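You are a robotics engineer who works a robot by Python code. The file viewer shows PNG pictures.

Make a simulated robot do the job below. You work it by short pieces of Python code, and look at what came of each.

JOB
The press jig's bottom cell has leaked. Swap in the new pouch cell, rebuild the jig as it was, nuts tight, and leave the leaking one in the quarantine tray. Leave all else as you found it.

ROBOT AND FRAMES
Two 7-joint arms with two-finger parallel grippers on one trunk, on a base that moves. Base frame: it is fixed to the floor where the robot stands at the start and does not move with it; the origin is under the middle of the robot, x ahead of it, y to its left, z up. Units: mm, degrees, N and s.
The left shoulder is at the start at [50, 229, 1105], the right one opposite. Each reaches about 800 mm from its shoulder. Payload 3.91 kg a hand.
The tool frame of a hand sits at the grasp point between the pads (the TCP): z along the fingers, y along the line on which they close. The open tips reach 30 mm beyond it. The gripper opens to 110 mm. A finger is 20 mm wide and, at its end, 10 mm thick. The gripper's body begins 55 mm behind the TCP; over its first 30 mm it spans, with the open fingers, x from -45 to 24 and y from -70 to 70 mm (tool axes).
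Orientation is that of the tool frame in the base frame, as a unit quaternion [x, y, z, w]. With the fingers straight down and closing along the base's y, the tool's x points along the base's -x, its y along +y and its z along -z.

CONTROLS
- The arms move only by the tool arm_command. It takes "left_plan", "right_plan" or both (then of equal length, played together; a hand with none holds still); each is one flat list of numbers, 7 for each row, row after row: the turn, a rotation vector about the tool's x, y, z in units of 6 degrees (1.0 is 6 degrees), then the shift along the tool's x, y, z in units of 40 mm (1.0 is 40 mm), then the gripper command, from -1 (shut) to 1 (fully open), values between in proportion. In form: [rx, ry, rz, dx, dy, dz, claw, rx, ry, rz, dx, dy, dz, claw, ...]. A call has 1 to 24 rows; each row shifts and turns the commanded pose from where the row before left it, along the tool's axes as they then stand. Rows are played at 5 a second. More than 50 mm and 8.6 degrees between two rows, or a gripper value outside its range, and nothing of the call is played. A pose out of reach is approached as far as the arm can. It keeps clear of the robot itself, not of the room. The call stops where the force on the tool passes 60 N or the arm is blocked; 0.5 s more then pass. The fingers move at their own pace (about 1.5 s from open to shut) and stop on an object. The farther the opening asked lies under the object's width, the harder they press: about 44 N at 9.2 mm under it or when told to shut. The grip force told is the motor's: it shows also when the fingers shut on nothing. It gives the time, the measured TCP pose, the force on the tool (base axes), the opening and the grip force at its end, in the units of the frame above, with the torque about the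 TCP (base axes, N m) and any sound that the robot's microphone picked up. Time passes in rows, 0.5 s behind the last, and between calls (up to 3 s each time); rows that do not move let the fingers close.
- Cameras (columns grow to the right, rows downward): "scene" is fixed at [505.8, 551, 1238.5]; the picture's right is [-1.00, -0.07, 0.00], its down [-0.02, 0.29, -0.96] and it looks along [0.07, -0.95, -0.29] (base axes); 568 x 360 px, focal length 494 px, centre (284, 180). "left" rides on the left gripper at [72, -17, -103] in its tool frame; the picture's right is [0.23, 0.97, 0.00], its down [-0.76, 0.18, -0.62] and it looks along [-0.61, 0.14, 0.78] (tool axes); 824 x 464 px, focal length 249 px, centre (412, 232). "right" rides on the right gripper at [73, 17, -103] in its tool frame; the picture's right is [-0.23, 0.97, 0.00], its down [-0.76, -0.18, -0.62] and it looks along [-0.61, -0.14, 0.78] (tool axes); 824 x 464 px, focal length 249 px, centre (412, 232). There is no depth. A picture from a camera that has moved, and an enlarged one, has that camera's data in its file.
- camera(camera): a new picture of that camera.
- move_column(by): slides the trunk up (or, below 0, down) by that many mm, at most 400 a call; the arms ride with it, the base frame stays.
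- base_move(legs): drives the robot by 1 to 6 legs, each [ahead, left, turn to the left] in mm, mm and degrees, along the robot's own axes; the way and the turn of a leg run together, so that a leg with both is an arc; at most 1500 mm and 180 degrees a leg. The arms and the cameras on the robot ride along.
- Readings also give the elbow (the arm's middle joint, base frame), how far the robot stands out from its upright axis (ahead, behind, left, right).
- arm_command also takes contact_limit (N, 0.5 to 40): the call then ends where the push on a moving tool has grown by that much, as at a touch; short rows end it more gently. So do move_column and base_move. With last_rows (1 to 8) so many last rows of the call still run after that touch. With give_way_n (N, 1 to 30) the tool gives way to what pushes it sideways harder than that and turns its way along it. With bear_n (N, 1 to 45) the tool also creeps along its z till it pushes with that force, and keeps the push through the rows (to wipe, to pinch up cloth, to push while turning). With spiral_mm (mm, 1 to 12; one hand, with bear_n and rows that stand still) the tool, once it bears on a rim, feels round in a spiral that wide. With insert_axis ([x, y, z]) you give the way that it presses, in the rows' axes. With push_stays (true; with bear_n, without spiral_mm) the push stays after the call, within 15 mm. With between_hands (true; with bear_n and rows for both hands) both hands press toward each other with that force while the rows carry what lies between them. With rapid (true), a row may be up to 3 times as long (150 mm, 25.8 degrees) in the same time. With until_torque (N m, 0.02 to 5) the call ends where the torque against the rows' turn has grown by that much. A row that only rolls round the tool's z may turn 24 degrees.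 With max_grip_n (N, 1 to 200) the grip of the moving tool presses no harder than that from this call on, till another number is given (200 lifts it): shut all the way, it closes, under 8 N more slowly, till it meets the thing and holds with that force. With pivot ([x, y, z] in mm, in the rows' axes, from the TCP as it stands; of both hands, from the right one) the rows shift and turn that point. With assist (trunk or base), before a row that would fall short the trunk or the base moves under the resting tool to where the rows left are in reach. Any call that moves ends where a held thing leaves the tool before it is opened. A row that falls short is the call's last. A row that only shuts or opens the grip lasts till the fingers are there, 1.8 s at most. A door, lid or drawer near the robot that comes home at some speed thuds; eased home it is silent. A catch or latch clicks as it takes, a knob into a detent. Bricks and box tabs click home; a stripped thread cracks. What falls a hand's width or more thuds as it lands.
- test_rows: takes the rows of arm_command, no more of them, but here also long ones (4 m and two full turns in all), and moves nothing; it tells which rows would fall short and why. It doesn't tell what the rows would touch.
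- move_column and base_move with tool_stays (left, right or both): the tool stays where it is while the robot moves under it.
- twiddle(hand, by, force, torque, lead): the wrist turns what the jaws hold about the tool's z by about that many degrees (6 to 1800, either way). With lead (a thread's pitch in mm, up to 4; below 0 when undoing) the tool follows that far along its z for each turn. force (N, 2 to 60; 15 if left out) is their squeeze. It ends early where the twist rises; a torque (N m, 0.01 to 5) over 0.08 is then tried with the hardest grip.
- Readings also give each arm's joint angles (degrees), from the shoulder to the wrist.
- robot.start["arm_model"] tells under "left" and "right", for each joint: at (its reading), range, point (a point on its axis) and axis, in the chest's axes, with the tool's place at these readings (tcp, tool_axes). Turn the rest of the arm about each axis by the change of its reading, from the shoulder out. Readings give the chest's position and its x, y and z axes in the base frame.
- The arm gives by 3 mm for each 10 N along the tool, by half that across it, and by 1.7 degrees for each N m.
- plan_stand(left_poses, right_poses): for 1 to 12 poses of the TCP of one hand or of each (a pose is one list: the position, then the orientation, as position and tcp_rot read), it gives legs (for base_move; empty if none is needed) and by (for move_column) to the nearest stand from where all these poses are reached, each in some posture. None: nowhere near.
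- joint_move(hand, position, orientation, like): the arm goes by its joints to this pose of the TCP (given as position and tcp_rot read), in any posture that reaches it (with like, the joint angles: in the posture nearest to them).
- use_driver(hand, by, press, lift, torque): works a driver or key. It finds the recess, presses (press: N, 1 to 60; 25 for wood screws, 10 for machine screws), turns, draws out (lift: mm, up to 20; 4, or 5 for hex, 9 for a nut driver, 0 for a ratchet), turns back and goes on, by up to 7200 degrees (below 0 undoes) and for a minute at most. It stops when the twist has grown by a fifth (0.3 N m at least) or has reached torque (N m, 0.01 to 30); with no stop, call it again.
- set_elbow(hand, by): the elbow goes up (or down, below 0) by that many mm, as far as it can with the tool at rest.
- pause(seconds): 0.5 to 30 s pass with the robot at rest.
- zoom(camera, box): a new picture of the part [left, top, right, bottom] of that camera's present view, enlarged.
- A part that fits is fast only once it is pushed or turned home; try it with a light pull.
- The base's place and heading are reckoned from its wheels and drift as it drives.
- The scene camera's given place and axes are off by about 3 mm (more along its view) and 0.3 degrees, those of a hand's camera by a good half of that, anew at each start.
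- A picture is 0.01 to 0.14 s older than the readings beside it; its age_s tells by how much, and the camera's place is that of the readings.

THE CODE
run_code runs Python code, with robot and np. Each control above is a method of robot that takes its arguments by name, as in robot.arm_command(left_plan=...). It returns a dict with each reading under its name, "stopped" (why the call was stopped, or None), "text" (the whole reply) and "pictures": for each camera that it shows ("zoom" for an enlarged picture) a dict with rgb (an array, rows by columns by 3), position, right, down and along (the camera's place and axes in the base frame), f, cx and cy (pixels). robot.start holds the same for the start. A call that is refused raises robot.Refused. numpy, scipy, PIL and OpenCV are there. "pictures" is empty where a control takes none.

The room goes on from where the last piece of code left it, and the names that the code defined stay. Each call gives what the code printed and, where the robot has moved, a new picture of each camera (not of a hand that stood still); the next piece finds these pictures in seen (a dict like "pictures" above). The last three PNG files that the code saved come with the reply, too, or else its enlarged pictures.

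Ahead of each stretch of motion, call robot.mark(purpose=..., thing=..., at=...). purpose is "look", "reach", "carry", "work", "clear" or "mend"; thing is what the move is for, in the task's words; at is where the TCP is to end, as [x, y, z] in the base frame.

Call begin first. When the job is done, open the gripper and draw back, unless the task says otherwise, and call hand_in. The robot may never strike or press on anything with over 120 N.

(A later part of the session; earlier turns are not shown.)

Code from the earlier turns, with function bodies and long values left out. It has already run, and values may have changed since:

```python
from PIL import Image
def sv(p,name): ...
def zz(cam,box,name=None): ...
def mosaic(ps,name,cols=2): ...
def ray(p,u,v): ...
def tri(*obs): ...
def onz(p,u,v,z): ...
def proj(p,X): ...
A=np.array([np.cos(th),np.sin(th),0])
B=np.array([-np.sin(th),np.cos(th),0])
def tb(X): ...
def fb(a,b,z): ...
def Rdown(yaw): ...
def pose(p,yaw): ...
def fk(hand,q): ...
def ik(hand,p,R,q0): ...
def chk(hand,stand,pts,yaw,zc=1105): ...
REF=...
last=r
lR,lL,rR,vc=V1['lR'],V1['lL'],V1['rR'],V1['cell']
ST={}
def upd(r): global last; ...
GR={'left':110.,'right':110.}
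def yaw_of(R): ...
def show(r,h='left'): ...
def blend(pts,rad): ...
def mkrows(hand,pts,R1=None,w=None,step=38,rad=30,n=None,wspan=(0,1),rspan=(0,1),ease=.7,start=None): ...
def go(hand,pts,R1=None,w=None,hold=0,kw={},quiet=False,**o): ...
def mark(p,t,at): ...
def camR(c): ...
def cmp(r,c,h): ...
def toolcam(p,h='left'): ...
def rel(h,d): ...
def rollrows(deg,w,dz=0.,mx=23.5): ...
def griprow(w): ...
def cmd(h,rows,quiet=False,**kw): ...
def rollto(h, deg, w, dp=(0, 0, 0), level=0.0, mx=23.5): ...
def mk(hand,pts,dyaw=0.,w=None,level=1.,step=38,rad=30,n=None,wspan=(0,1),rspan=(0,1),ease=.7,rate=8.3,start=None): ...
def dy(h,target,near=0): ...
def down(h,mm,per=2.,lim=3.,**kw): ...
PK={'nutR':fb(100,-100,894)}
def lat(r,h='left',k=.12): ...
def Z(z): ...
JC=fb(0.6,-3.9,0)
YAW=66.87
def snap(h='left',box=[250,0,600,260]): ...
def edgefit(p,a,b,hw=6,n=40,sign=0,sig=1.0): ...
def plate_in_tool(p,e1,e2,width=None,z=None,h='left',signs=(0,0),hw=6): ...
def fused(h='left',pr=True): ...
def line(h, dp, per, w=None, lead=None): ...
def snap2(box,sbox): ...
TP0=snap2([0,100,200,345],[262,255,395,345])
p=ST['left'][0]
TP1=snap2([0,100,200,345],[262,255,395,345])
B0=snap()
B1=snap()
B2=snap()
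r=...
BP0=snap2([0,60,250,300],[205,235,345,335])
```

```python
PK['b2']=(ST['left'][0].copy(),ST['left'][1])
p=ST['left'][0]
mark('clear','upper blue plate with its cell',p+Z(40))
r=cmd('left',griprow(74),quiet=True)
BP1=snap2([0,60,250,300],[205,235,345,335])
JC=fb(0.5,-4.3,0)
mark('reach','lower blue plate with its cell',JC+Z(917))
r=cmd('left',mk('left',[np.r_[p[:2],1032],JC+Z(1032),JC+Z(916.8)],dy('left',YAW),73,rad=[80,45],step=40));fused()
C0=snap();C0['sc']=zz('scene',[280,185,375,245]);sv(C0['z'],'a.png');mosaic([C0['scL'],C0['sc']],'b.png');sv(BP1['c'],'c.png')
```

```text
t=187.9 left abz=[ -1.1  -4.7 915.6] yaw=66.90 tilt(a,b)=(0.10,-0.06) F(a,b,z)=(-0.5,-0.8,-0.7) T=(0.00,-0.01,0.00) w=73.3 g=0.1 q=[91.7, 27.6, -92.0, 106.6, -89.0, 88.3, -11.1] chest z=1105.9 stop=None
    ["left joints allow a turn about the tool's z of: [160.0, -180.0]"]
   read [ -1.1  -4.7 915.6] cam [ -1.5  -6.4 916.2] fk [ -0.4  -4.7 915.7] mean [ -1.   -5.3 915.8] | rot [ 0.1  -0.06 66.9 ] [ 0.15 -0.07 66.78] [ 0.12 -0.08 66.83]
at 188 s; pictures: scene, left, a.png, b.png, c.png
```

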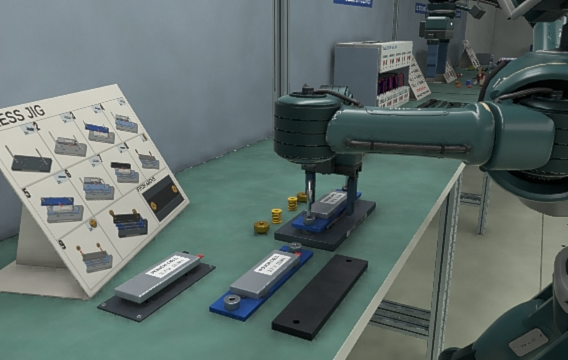

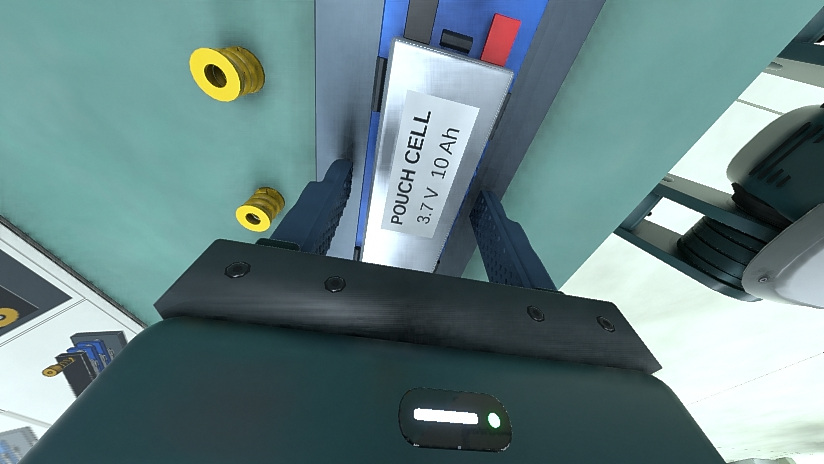

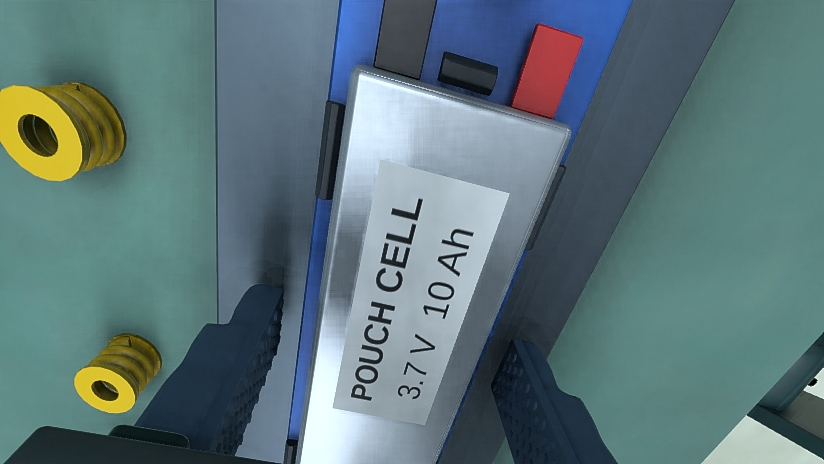

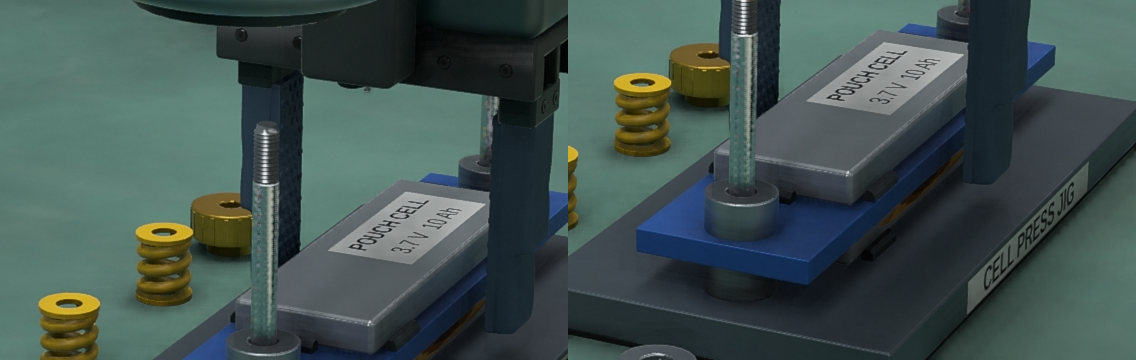

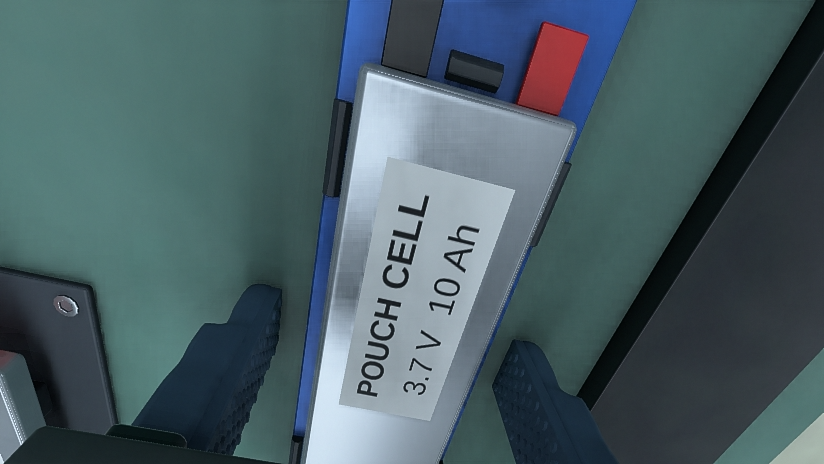

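```python
r=cmd('left',line('left',1.3*A+0.5*B+Z(1.2),5,w=66)+griprow(0));fused()
C1=snap();C1['sc']=zz('scene',[280,185,375,245])
PK['b1']=fb(-115,-4,889)
mark('carry','lower blue plate with its cell',PK['b1'])
if r['left_gripper_width']>55 and np.linalg.norm(r['left_force'])<10:
    r=cmd('left',line('left',Z(100),10,lead=lat(r)),contact_limit=20);fused()
C2=snap();C2['scL']=zz('scene',[265,140,360,200]);C2['scR']=zz('scene',[300,125,395,185]);REF['leak']=zz('scene',[275,185,380,252])
sv(C1['z'],'a.png');sv(C2['z'],'b.png');mosaic([C1['sc'],REF['leak'],C2['scL'],C2['scR']],'c.png')
```

```text
t=189.4 left abz=[  1.2  -3.9 916.3] yaw=66.90 tilt(a,b)=(0.10,-0.06) F(a,b,z)=(-0.6,-0.2,0.4) T=(0.03,0.01,0.04) w=57.6 g=43.5 q=[91.8, 27.7, -91.9, 106.4, -88.9, 88.4, -11.4] chest z=1105.9 stop=None
    ["left joints allow a turn about the tool's z of: [160.0, -180.0]"]
   read [  1.2  -3.9 916.3] cam [  0.5  -5.3 917.2] fk [  1.2  -3.8 916.8] mean [  1.   -4.3 916.8] | rot [ 0.1  -0.06 66.9 ] [ 0.1  -0.07 66.66] [ 0.14 -0.1  66.83]
t=194.4 left abz=[  -0.4   -3.6 1017.6] yaw=66.90 tilt(a,b)=(0.10,-0.06) F(a,b,z)=(-0.3,0.2,-5.4) T=(0.00,0.00,0.02) w=57.6 g=43.8 q=[101.6, 26.8, -85.0, 103.4, -77.6, 97.3, -12.2] chest z=1106.1 stop=None
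    ["left joints allow a turn about the tool's z of: [160.0, -190.0]"]
   read [  -0.4   -3.6 1017.6] cam [   0.2   -5.3 1019.5] fk [   0.    -4.2 1018.2] mean [  -0.    -4.4 1018.4] | rot [ 0.1  -0.06 66.9 ] [ 0.12 -0.05 66.72] [ 0.14 -0.1  66.84]
at 194 s; pictures: scene, left, a.png, b.png, c.png
```

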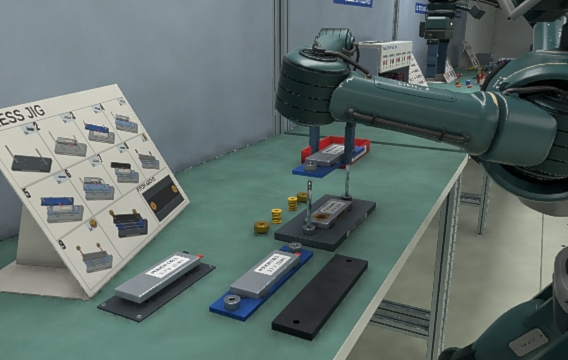

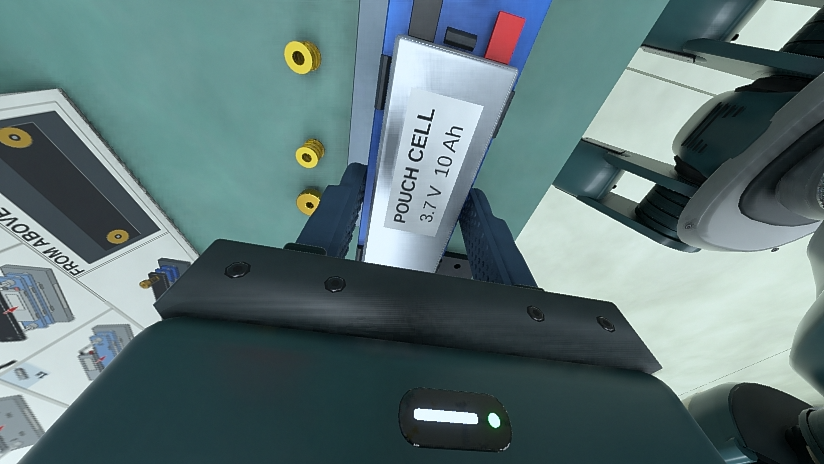

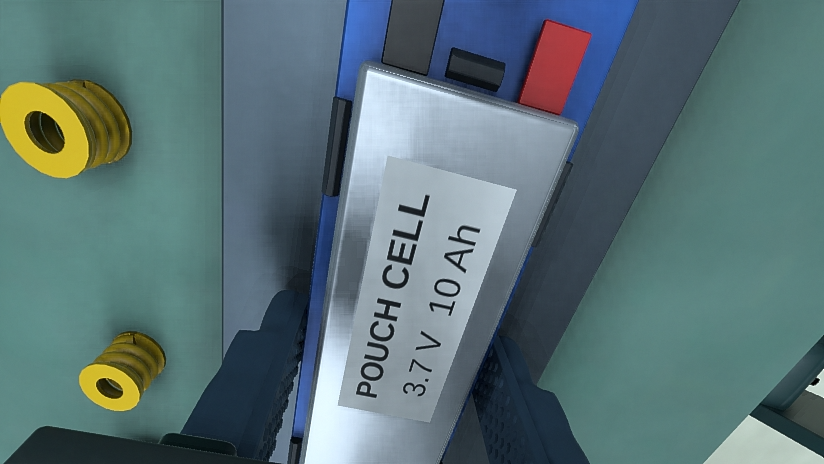

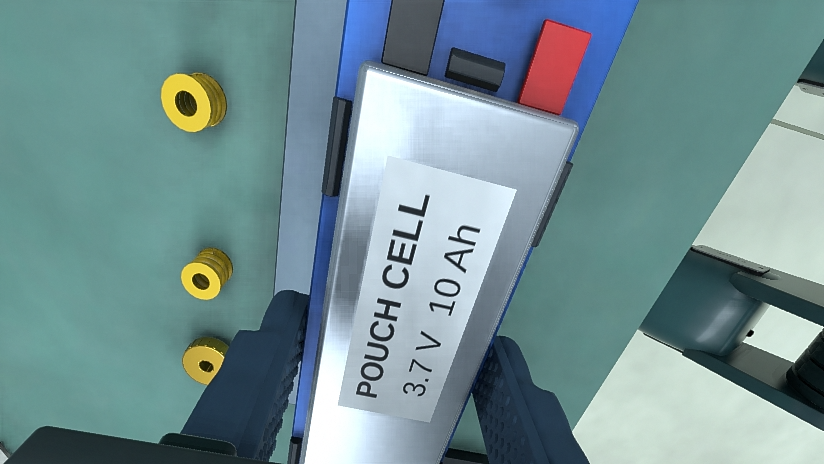

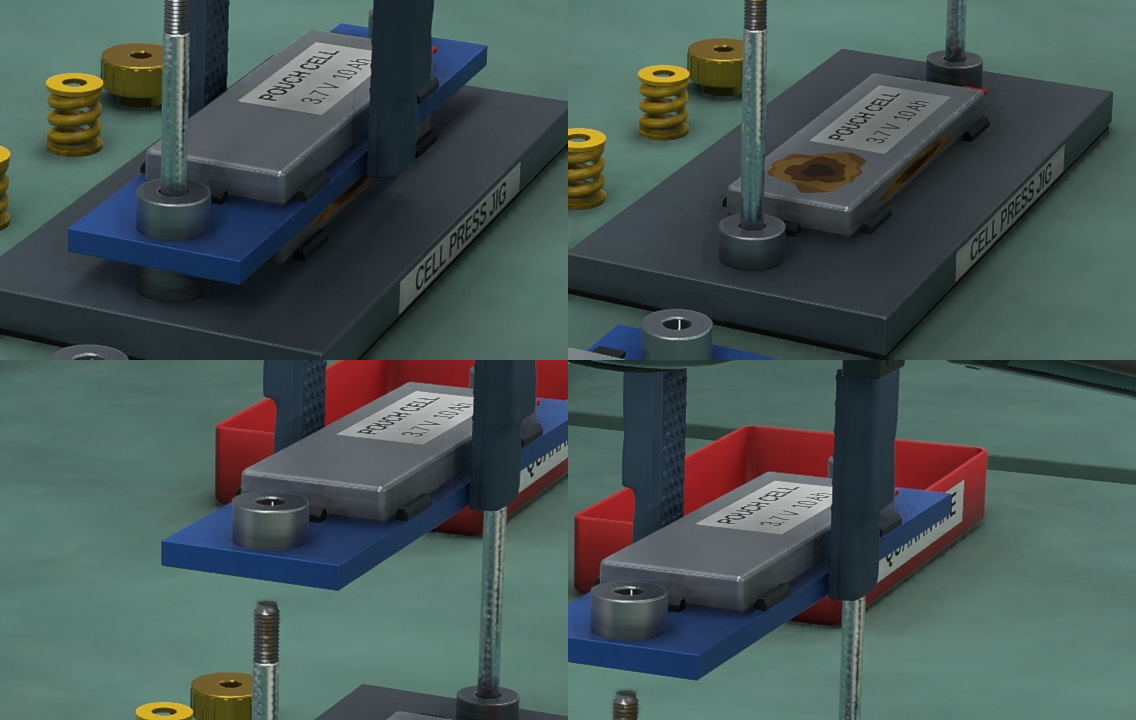

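```python
rows=mk('left',[fb(-115,-4,1023),fb(-115,-4,896)],0,rad=[50],step=30,level=.5)
t=robot.test_rows(left_plan=rows)['text'];print(t)
if 'every row' in t:
    r=cmd('left',rows)
    if not r['stopped']: r=down('left',14,lim=4.5)
    fused()
    CP0=snap2([100,0,420,250],[325,190,440,270])
    sv(CP0['c'],'a.png');sv(CP0['sc'],'b.png')
```

```text
every row is in reach
t=197.0 left abz=[-116.3   -3.2  895.8] yaw=66.74 tilt(a,b)=(-0.19,-0.29) F(a,b,z)=(-0.5,0.1,-5.0) T=(-0.04,-0.04,-0.02) w=57.6 g=43.9 q=[90.7, 29.2, -95.0, 129.4, -92.4, 85.7, 10.1] chest z=1106.2 stop=None
    ["left joints allow a turn about the tool's z of: [180.0, -160.0]"]
t=198.7 left abz=[-115.2   -4.2  891.3] yaw=66.84 tilt(a,b)=(-0.03,-0.25) F(a,b,z)=(-0.5,1.0,-3.6) T=(0.06,-0.03,-0.01) w=57.6 g=43.4 q=[90.0, 29.1, -95.7, 129.2, -93.6, 85.3, 10.1] chest z=1106.2 stop=stopped in row 6 (left hand): the force on the tool changed by as much as was asked; the commanded pose now lies on the row's line, as far along as the tool got
    ["left joints allow a turn about the tool's z of: [180.0, -160.0]", "stopped in row 6 (left hand): the force on the tool changed by as much as was asked; the commanded pose now lies on the row's line, as far along as the tool got"]
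   read [-115.2   -4.2  891.3] cam [-114.9   -4.1  891. ] fk [-114.8   -4.3  889.8] mean [-115.    -4.2  890.7] | rot [-0.03 -0.25 66.84] [-0.04 -0.32 66.64] [-0.07 -0.27 66.76]
at 199 s; pictures: scene, left, a.png, b.png
```

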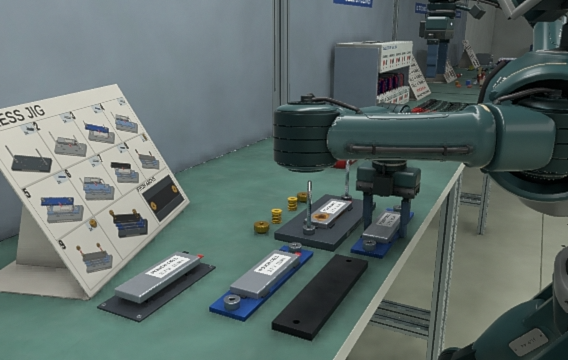

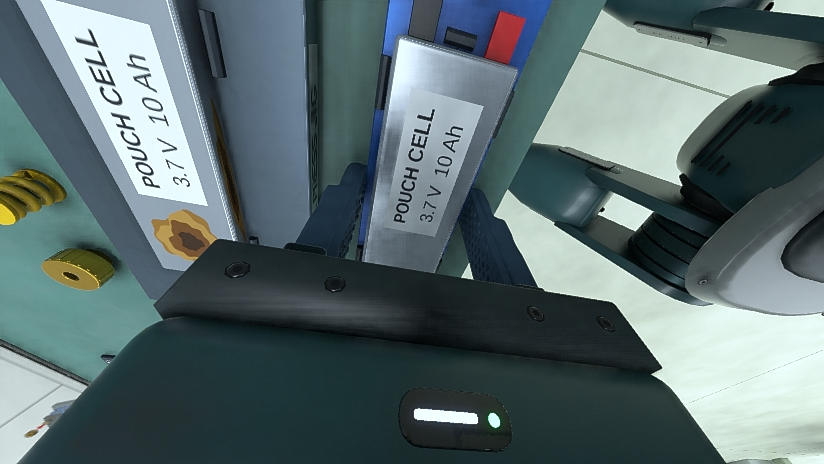

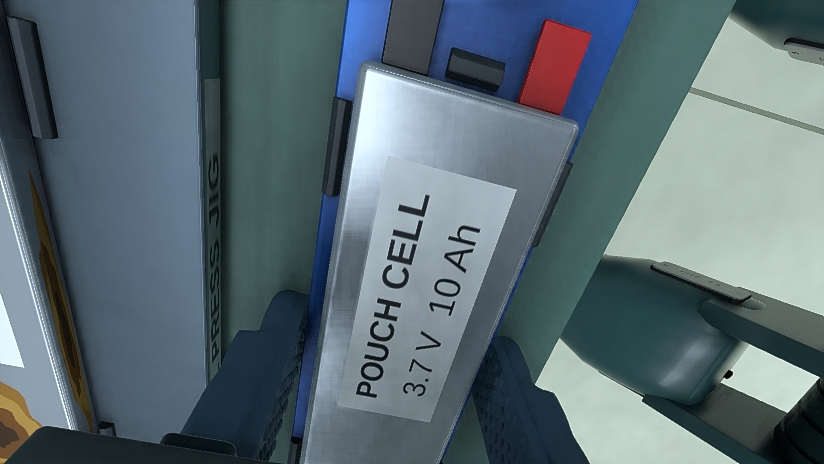

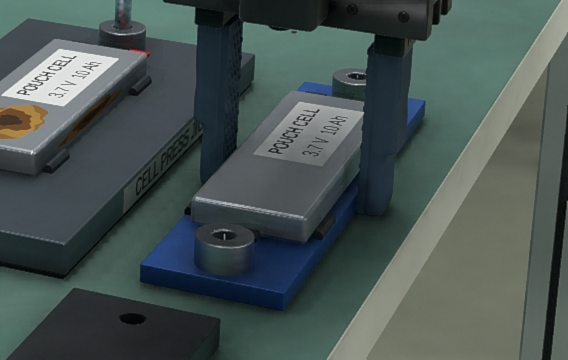

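```python
PK['b1']=(ST['left'][0].copy(),ST['left'][1])
sv(BP0['z'],'a.png');sv(TP0['z'],'b.png');SCn=zz('scene',[105,240,215,312]);sv(SCn,'c.png')
```

```text
at 199 s; pictures: a.png, b.png, c.png
```

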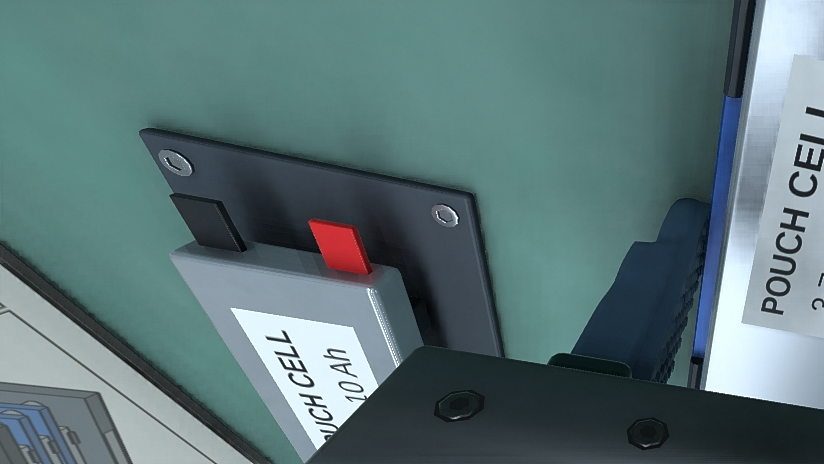

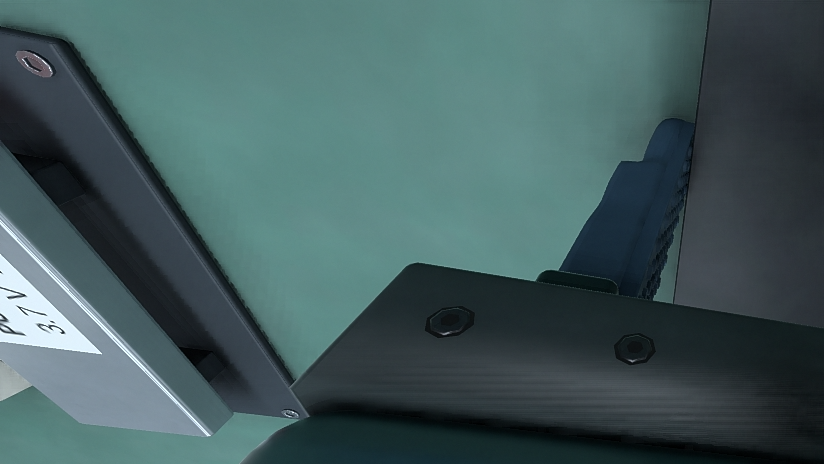

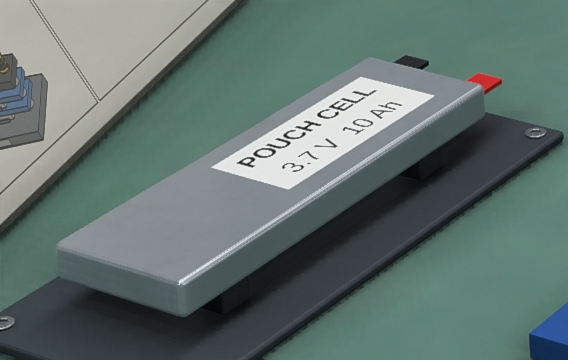

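```python
for n,o in dict(screw=((BP0['z'],445,216),(TP0['z'],35,64),(vc,1048-824,568-464)),
   lab_nr=((BP0['z'],353,327),(vc,1128-824,671-464)),lab_fr=((BP0['z'],231,308),(vc,1058-824,739-464)),lab_nl=((TP0['z'],102,354),(vc,1310-824,710-464)),
   c_nr=((BP0['z'],372,289),(vc,1103-824,638-464)),c_nl=((TP0['z'],210,436),(vc,1466-824,716-464)),c_fl=((TP0['z'],80,423),(vc,1350-824,816-464)),c_fr=((BP0['z'],170,254),(vc,1003-824,749-464))).items():
    X,e=tri(*o);print(n,tb(X),e,proj(SCn,X))
# the same label on a seated cell, in the tool frame (cell top 10.5 mm below the TCP)
tc=toolcam(C1['z'])
for z in (9.5,10.5): print(z,[onz(tc,u,v,z) for u,v in ((387,156),(517,189),(338,406),(431,422),(363,63),(580,122))])
```

```text
screw [ 99.  270.8 869.3] [1.0, 1.4, 2.3] [541.4 108.4]
lab_nr [116.9 297.8 892.2] [2.3, 2.3] [443.85  66.31]
lab_fr [147.4 299.1 890.8] [2.1, 2.1] [365.58  53.38]
lab_nl [120.  371.3 889.6] [1.9, 1.9] [284.72 168.52]
c_nr [108.5 283.4 890.8] [1.5, 1.5] [492.1   58.01]
c_nl [112.  425.4 888.6] [1.5, 1.5] [178.21 260.84]
c_fl [157.2 424.4 889.7] [2.0, 2.0] [ 58.92 219.23]
c_fr [155.  284.6 890.4] [2.5, 2.5] [375.18  33.3 ]
9.5 [array([ 55.4, -14. ,   9.5]), array([55.8, 16.7,  9.5]), array([-16.3, -13.5,   9.5]), array([-15.9,  17.4,   9.5]), array([ 70.1, -22.3,   9.5]), array([71. , 24.6,  9.5])]
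10.5 [array([ 55.3, -14. ,  10.5]), array([55.6, 17.1, 10.5]), array([-17.1, -13.5,  10.5]), array([-16.7,  17.7,  10.5]), array([ 70.1, -22.4,  10.5]), array([71. , 24.9, 10.5])]
at 199 s; pictures: none, as the robot has not moved
```

```python
p=ST['left'][0]
mark('clear','lower blue plate with its cell',p+Z(40))
r=cmd('left',griprow(72),quiet=True)
CP1=snap2([100,0,420,250],[325,190,440,270])
mark('reach','new pouch cell',fb(133,358,905))
r=cmd('left',mk('left',[np.r_[p[:2],1035],fb(133,358,1030),fb(133,358,945)],dy('left',66.8),64,rad=[75,80],step=44,wspan=(.4,.8)));fused()
N0=snap2([330,0,560,260],[105,225,235,312])
sv(N0['c'],'a.png');sv(N0['sc'],'b.png');sv(CP1['c'],'c.png')
```

```text
t=203.4 left abz=[133.4 358.8 945.1] yaw=66.74 tilt(a,b)=(0.00,0.00) F(a,b,z)=(-0.3,-0.6,-0.3) T=(0.05,-0.02,0.02) w=65.0 g=0.0 q=[90.3, 54.5, -85.2, 66.5, -91.8, 94.8, -78.3] chest z=1108.2 stop=None
    ["left joints allow a turn about the tool's z of: [90.0, -250.0]"]
   read [133.4 358.8 945.1] cam [133.1 357.  943.5] fk [132.7 358.7 944.7] mean [133.  358.2 944.4] | rot [ 0.    0.   66.74] [-0.09 -0.07 66.51] [-0.13 -0.03 66.66]
at 203 s; pictures: scene, left, a.png, b.png, c.png
```

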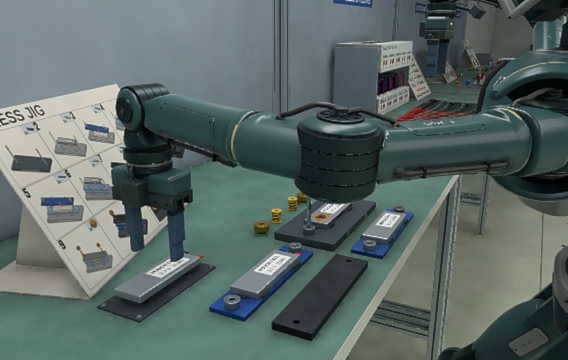

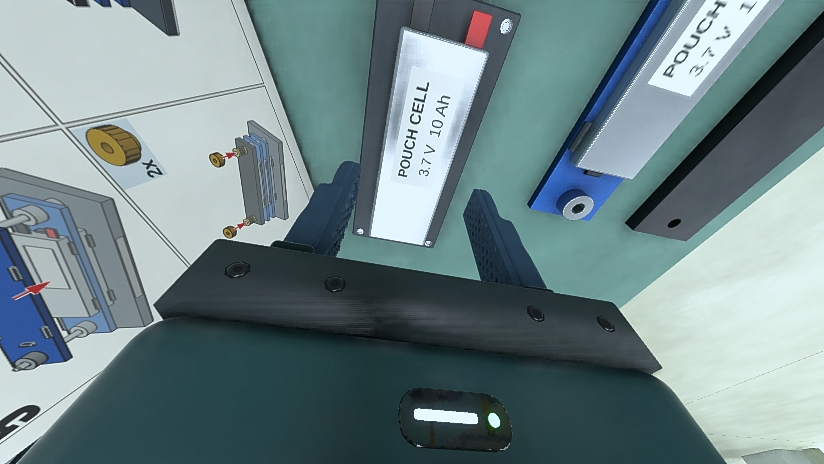

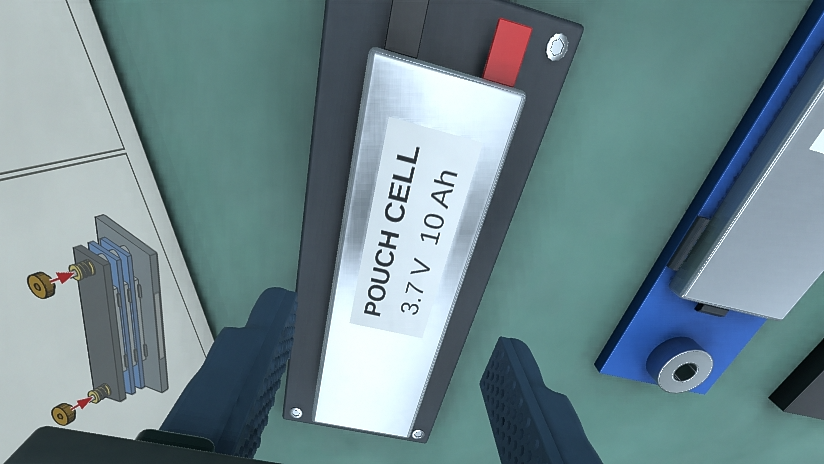

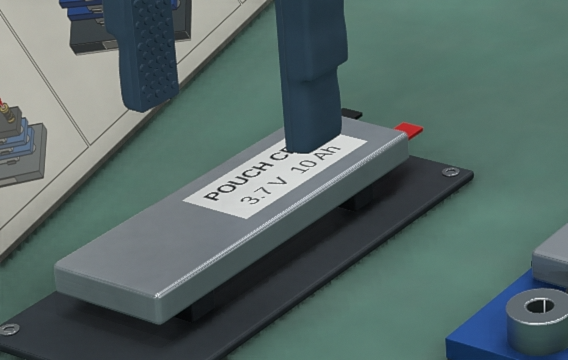

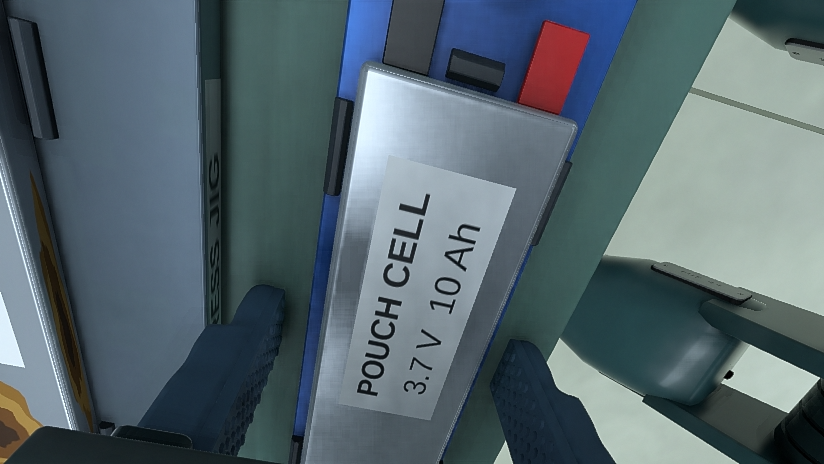

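```python
YR=YAW-180
rows=mk('right',[JC+Z(1060),JC+Z(906)],dy('right',YR,-90),64,rad=60)
print(robot.test_rows(right_plan=rows)['text'])
cp=np.array(last['chest position']);Ra=np.array(last['chest axes']).T
def ikw(h,p,yaw,q0): return ik(h,Ra.T@(np.array(p)-cp),Ra.T@Rdown(yaw).as_matrix(),q0)
qa=np.array(last['right_joint angles'])
for seed in ([105,25,90,105,80,90,10],[105,25,-90,105,-80,90,10],[105,25,90,105,-80,-90,10],[105,25,90,105,-100,-90,170],[105,25,-90,105,80,90,10]):
    q,e=ikw('right',JC+Z(1090),YR,seed);print(seed,q.round(),round(e,1),tb(cp+Ra@fk('right',q)[2][3]))
```

```text
right hand would fall short: row 9, 10, 11, 12, 13, 14 (row 9: joint 2 at its end (1 is at the shoulder); short by 27.0 mm and 4.0 degrees; another posture of the arm reaches the last pose; with assist the robot looks for a place from which the rows are in reach)
[105, 25, 90, 105, 80, 90, 10] [149. -23. 147. 124.  83.  88. 172.] 308.1 [-200.2 -184.2 1347.8]
[105, 25, -90, 105, -80, 90, 10] [110.   2. -83.  79. -71. 101. -11.] 0.0 [ -73.8 -288.7 1217.3]
[105, 25, 90, 105, -80, -90, 10] [ 110.  -23.  147.    2. -121. -115.  120.] 142.1 [ -85.8 -185.  1191.1]
[105, 25, 90, 105, -100, -90, 170] [  97.   38.  147.  144. -101. -115.  172.] 580.4 [-128.4 -495.6 1121.9]
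[105, 25, -90, 105, 80, 90, 10] [ 146.   -9. -131.   79.  -21.   73.  -37.] 0.0 [-182.6 -231.5 1352.1]
at 203 s; pictures: scene
```

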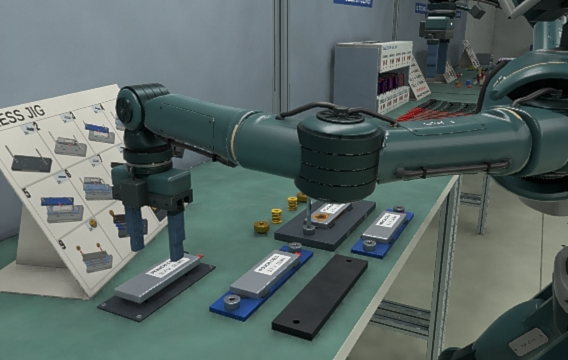

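```python
for zt in (1090,1070):
  qb,e=ikw('right',JC+Z(zt),YR,[110,3,-88,82,-70,98,-11]);print(qb.round(),e)
for s in np.linspace(0,1,9):
    q=qa+(qb-qa)*s;t,R,pts=fk('right',q)
    print(round(s,2),'tcp',tb(cp+Ra@t),'z-axis',(R[:,2]).round(2),'elbow',tb(cp+Ra@pts[3]))
q=qb
for P in (JC+Z(906),JC+Z(1030),fb(165,-490,1000),fb(165,-490,895),fb(175,-505,895)):
    q,e=ikw('right',P,YR,q);print(tb(P),q.round(),round(e,1),tb(cp+Ra@fk('right',q)[2][3]))
```

```text
[112.   2. -86.  79. -69.  99. -11.] 0.00018143029271689304
[110.   3. -87.  81. -70.  97. -10.] 3.148340034364411e-05
0.0 tcp [-122.5 -364.  1162. ] z-axis [ 0.  0. -1.] elbow [-345.9 -552.3 1280. ]
0.12 tcp [-109.3 -415.9 1150.2] z-axis [ 0.08  0.27 -0.96] elbow [-369.3 -589.  1206.1]
0.25 tcp [ -84.  -434.4 1118.8] z-axis [ 0.12  0.5  -0.86] elbow [-354.4 -604.  1128.1]
0.38 tcp [ -43.9 -409.  1086.9] z-axis [ 0.07  0.67 -0.74] elbow [-304.5 -596.  1065.9]
0.5 tcp [  -1.3 -341.8 1070.9] z-axis [-0.05  0.74 -0.67] elbow [-232.3 -565.5 1034.8]
0.62 tcp [  25.4 -246.7 1072.5] z-axis [-0.18  0.71 -0.68] elbow [-156.5 -515.2 1042. ]
0.75 tcp [  27.  -145.4 1079.9] z-axis [-0.26  0.56 -0.79] elbow [ -96.5 -449.2 1084. ]
0.88 tcp [  11.9  -59.9 1079.4] z-axis [-0.21  0.31 -0.93] elbow [ -66.8 -373.  1148.4]
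1.0 tcp [   0.5   -4.3 1070. ] z-axis [ 0.  0. -1.] elbow [ -73.9 -292.4 1217.7]
[  0.5  -4.3 906. ] [ 96.   4. -99.  88. -84.  82.  -7.] 0.0 [ -55.3 -296.7 1137.6]
[   0.5   -4.3 1030. ] [107.   4. -90.  84. -73.  93.  -9.] 0.0 [ -67.2 -296.3 1198.1]
[ 165. -490. 1000.] [102.  44. -98.  50. -83.  96. -85.] 0.0 [-133.6 -496.3 1156.3]
[ 165. -490.  895.] [  92.   45. -100.   52.  -84.   84.  -83.] 0.0 [-134.  -502.4 1112.7]
[ 175. -505.  895.] [ 91.  43. -99.  44. -83.  85. -88.] 0.0 [-124.2 -490.9 1110.2]
at 203 s; pictures: none, as the robot has not moved
```

```python
mark('reach','leaking cell',JC+Z(906))
r=upd(robot.joint_move(hand='right',position=[float(v) for v in JC+Z(1065)],orientation=[float(v) for v in Rdown(YR).as_quat()],like=[float(v) for v in qb]));show(r,'right');fused('right')
R0=dict(full=robot.camera(camera='right')['pictures']['right'],z=zz('right',[260,0,560,240]),pose=ST['right'])
sv(R0['z'],'a.png')
```

```text
Traceback (most recent call last):
  File "code48", line 3, in <module>
    r=upd(robot.joint_move(hand='right',position=[float(v) for v in JC+Z(1065)],orientation=[float(v) for v in Rdown(YR).as_quat()],like=[float(v) for v in qb]));show(r,'right');fused('right')
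          ~~~~~~~~~~~~~~~~^^^^^^^^^^^^^^^^^^^^^^^^^^^^^^^^^^^^^^^^^^^^^^^^^^^^^^^^^^^^^^^^^^^^^^^^^^^^^^^^^^^^^^^^^^^^^^^^^^^^^^^^^^^^^^^^^^^^^^^^^^^^^^^^^^^^^^
Refused: it found no way there; nothing moved
at 203 s; pictures: scene
```

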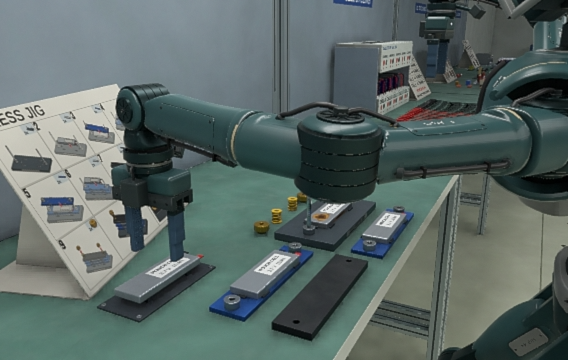

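```python
ok=False
for a_,b_,z_ in ((0.5,-4.3,1100),(0.5,-60,1100),(0.5,-4.3,1140),(0,-120,1100),(-20,-200,1100),(-50,-280,1120)):
    P=fb(a_,b_,z_);qq,e=ikw('right',P,YR,qb)
    try:
        r=upd(robot.joint_move(hand='right',position=[float(v) for v in P],orientation=[float(v) for v in Rdown(YR).as_quat()],like=[float(v) for v in qq]));ok=True;print('moved to',a_,b_,z_);break
    except robot.Refused as ex: print(a_,b_,z_,qq.round(),ex)
if ok:
    show(r,'right');fused('right')
    R0=dict(full=robot.camera(camera='right')['pictures']['right'],z=zz('right',[260,0,560,240]),pose=ST['right'])
    sv(R0['z'],'a.png')
```

```text
0.5 -4.3 1100 [113.   2. -85.  78. -68. 100. -12.] it found no way there; nothing moved
moved to 0.5 -60 1100
t=213.5 right abz=[   1.5  -60.9 1099.7] yaw=-113.26 tilt(a,b)=(0.06,-0.32) F(a,b,z)=(0.1,-1.2,-0.2) T=(0.03,-0.04,0.02) w=110.1 g=0.1 q=[112.4, 11.9, -84.3, 86.6, -68.4, 101.3, -12.0] chest z=1106.4 stop=None
   read [   1.5  -60.9 1099.7] cam [   0.   -59.9 1101.3] fk [   1.6  -59.5 1100.3] mean [   1.   -60.1 1100.4] | rot [   0.06   -0.32 -113.26] [  -0.04   -0.37 -113.34] [   0.01   -0.25 -113.19]
at 214 s; pictures: scene, right, a.png
```

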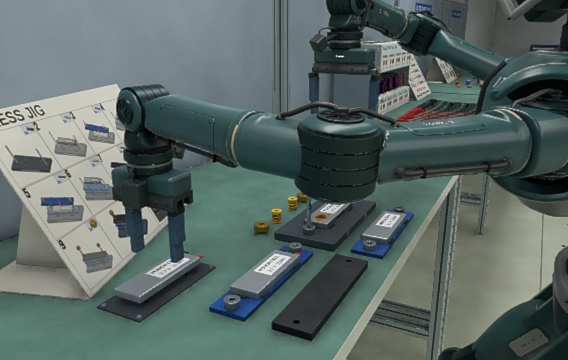

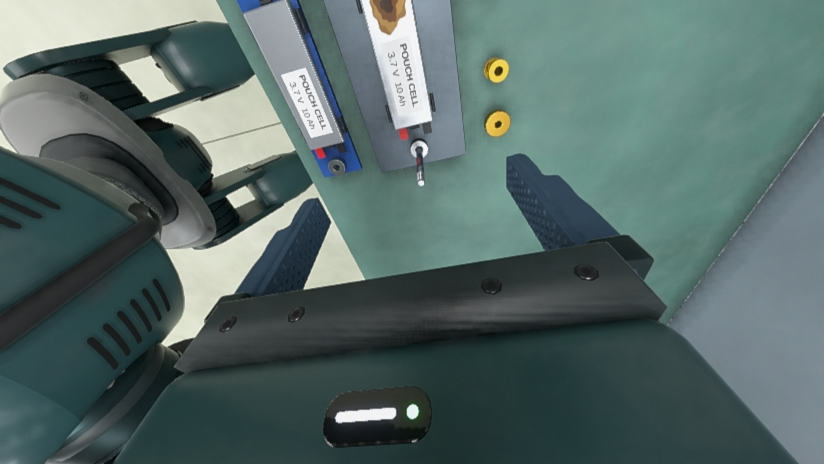

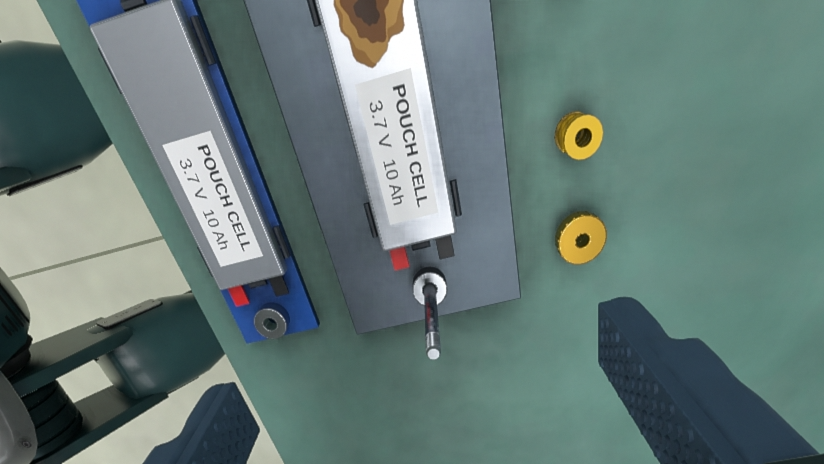

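```python
s=zz('scene',[290,15,400,125]);im=Image.fromarray(np.asarray(s['rgb']).astype(np.uint8))
from PIL import ImageDraw
d=ImageDraw.Draw(im);p,R=ST['right']
for t in ([73,17,-103],[73,17,-91],[95,17,-91],[73,17,-72],[95,17,-72],[0,55,30],[0,-55,30]):
    u,v=proj(s,p+R.apply(t));d.ellipse([u-2,v-2,u+2,v+2],fill=(255,0,0))
im.resize((1136,720)).save('a.png')
print(tb(onz(R0['z'],433,353,979.5)),tb(onz(R0['z'],384,250,886.5)),tb(onz(R0['z'],454,234,886.5)))
```

```text
[  -2.2 -102.9  979.5] [-24.8 -73.  886.5] [ 20.2 -74.1 886.5]
at 214 s; pictures: a.png
```

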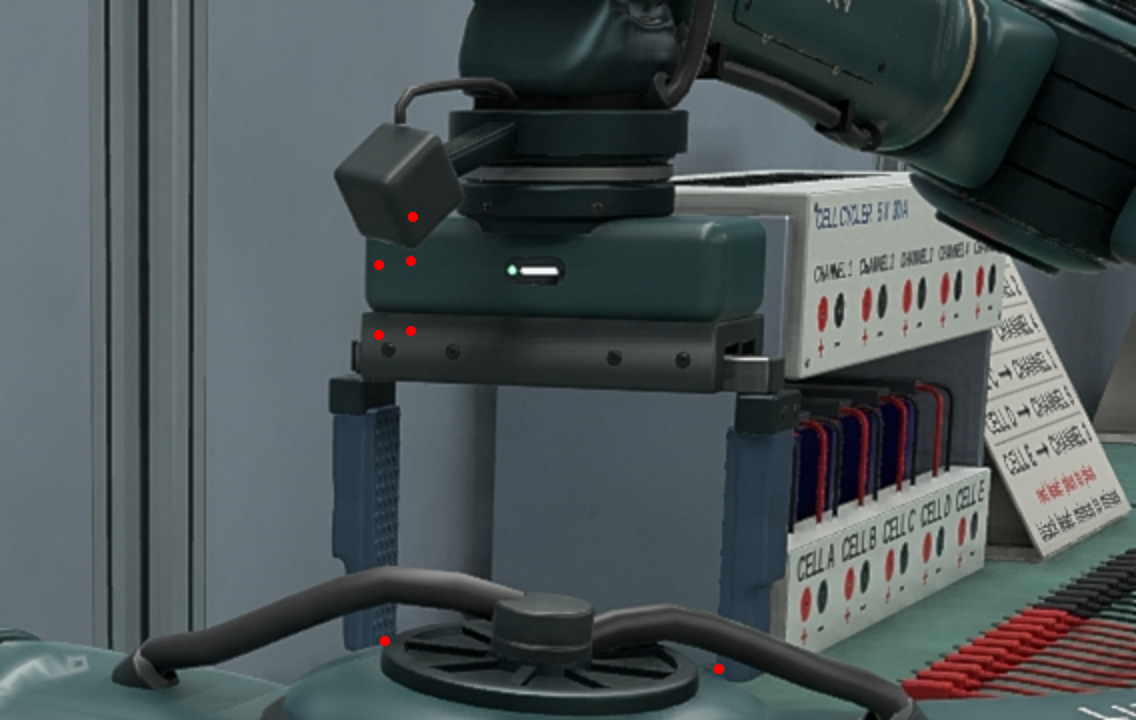

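```python
GR['right']=110.
r=cmd('right',mk('right',[fb(0.2,-4.3,1020),fb(0.2,-4.3,908)],dy('right',YR),63,rad=[45],step=34,wspan=(0,.7),rspan=(0,.6)));fused('right')
R1=dict(z=zz('right',[240,0,590,270]),pose=ST['right'],sc=zz('scene',[280,185,375,245]))
sv(R1['z'],'a.png');sv(R1['sc'],'b.png')
```

```text
t=215.9 right abz=[ -0.   -2.1 908.9] yaw=-113.16 tilt(a,b)=(-0.13,0.22) F(a,b,z)=(-0.5,0.3,-0.8) T=(0.02,0.01,-0.04) w=62.5 g=0.1 q=[95.2, 3.8, -97.3, 88.1, -84.3, 83.0, -6.3] chest z=1106.4 stop=None
    ["right joints allow a turn about the tool's z of: [180.0, -160.0]"]
   read [ -0.   -2.1 908.9] cam [  0.9  -3.7 909.7] fk [  0.8  -2.7 908.7] mean [  0.6  -2.9 909.1] | rot [  -0.13    0.22 -113.16] [  -0.25    0.14 -113.23] [  -0.21    0.27 -113.19]
at 216 s; pictures: scene, right, a.png, b.png
```

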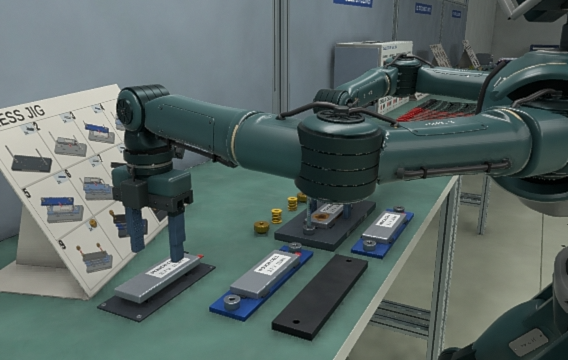

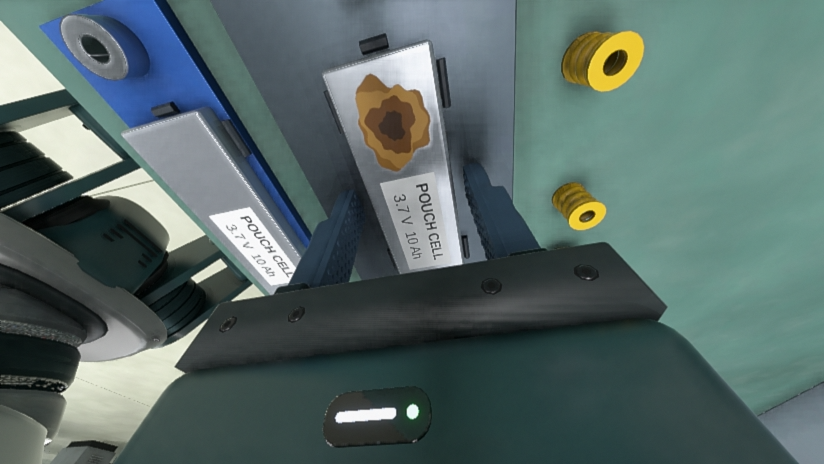

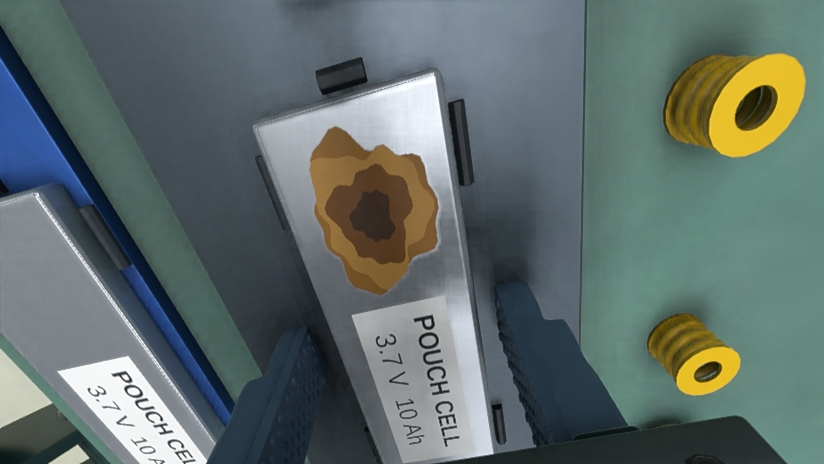

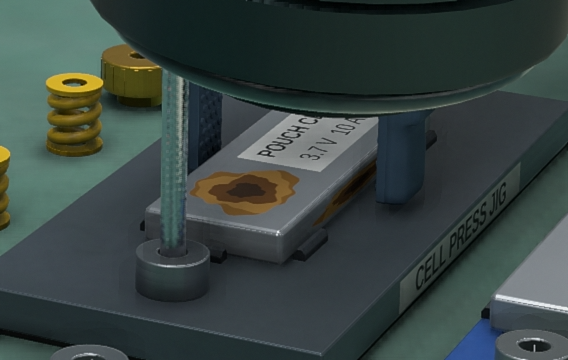

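```python
r=cmd('right',line('right',Z(-1.5)-0.5*A-1*B,5,w=55)+griprow(0)*2,max_grip_n=16);fused('right')
sv(zz('right',[240,0,590,270]),'a.png')
TR=fb(176,-498,0)
mark('carry','leaking cell',TR+Z(894))
if 43<r['right_gripper_width']<50:
    r=cmd('right',line('right',Z(14),7),contact_limit=10)
    if not r['stopped']:
        p=ST['right'][0]
        r=cmd('right',mk('right',[np.r_[p[:2],1036],TR+Z(1030),TR+Z(904)],0,rad=[24,85],step=42));fused('right')
sv(zz('right',[200,0,640,280]),'b.png');sv(zz('scene',[270,120,400,200]),'c.png')
```

```text
t=217.7 right abz=[ -0.3  -3.8 907.9] yaw=-113.26 tilt(a,b)=(0.13,0.19) F(a,b,z)=(2.4,1.4,-0.3) T=(-0.05,-0.05,0.03) w=47.3 g=12.9 q=[95.2, 4.0, -97.5, 88.6, -84.6, 82.8, -6.1] chest z=1106.4 stop=None
    ["right joints allow a turn about the tool's z of: [180.0, -160.0]"]
   read [ -0.3  -3.8 907.9] cam [  0.7  -4.3 908.3] fk [  0.2  -3.7 907.3] mean [  0.2  -3.9 907.8] | rot [   0.13    0.19 -113.26] [   0.09    0.24 -113.32] [   0.01    0.21 -113.08]
t=218.7 right abz=[ -1.4  -3.1 921.7] yaw=-113.26 tilt(a,b)=(0.03,0.25) F(a,b,z)=(0.3,0.2,-2.2) T=(-0.02,-0.02,0.01) w=47.3 g=12.8 q=[96.4, 4.0, -96.4, 88.6, -83.4, 84.0, -6.1] chest z=1106.4 stop=None
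    ["right joints allow a turn about the tool's z of: [180.0, -160.0]"]
t=223.8 right abz=[ 179.3 -498.7  900.9] yaw=-113.26 tilt(a,b)=(-0.03,0.16) F(a,b,z)=(-0.2,1.5,-2.5) T=(-0.03,0.01,-0.02) w=47.3 g=12.8 q=[90.1, 42.0, -93.6, 44.4, -87.2, 87.6, -87.6] chest z=1103.8 stop=None
    ["right joints allow a turn about the tool's z of: [260.0, -80.0]"]
   read [ 179.3 -498.7  900.9] cam [ 178.7 -498.9  902.6] fk [ 178.6 -497.2  901.1] mean [ 178.9 -498.3  901.5] | rot [  -0.03    0.16 -113.26] [  -0.02    0.2  -113.32] [  -0.03    0.23 -113.18]
at 224 s; pictures: scene, right, a.png, b.png, c.png
```

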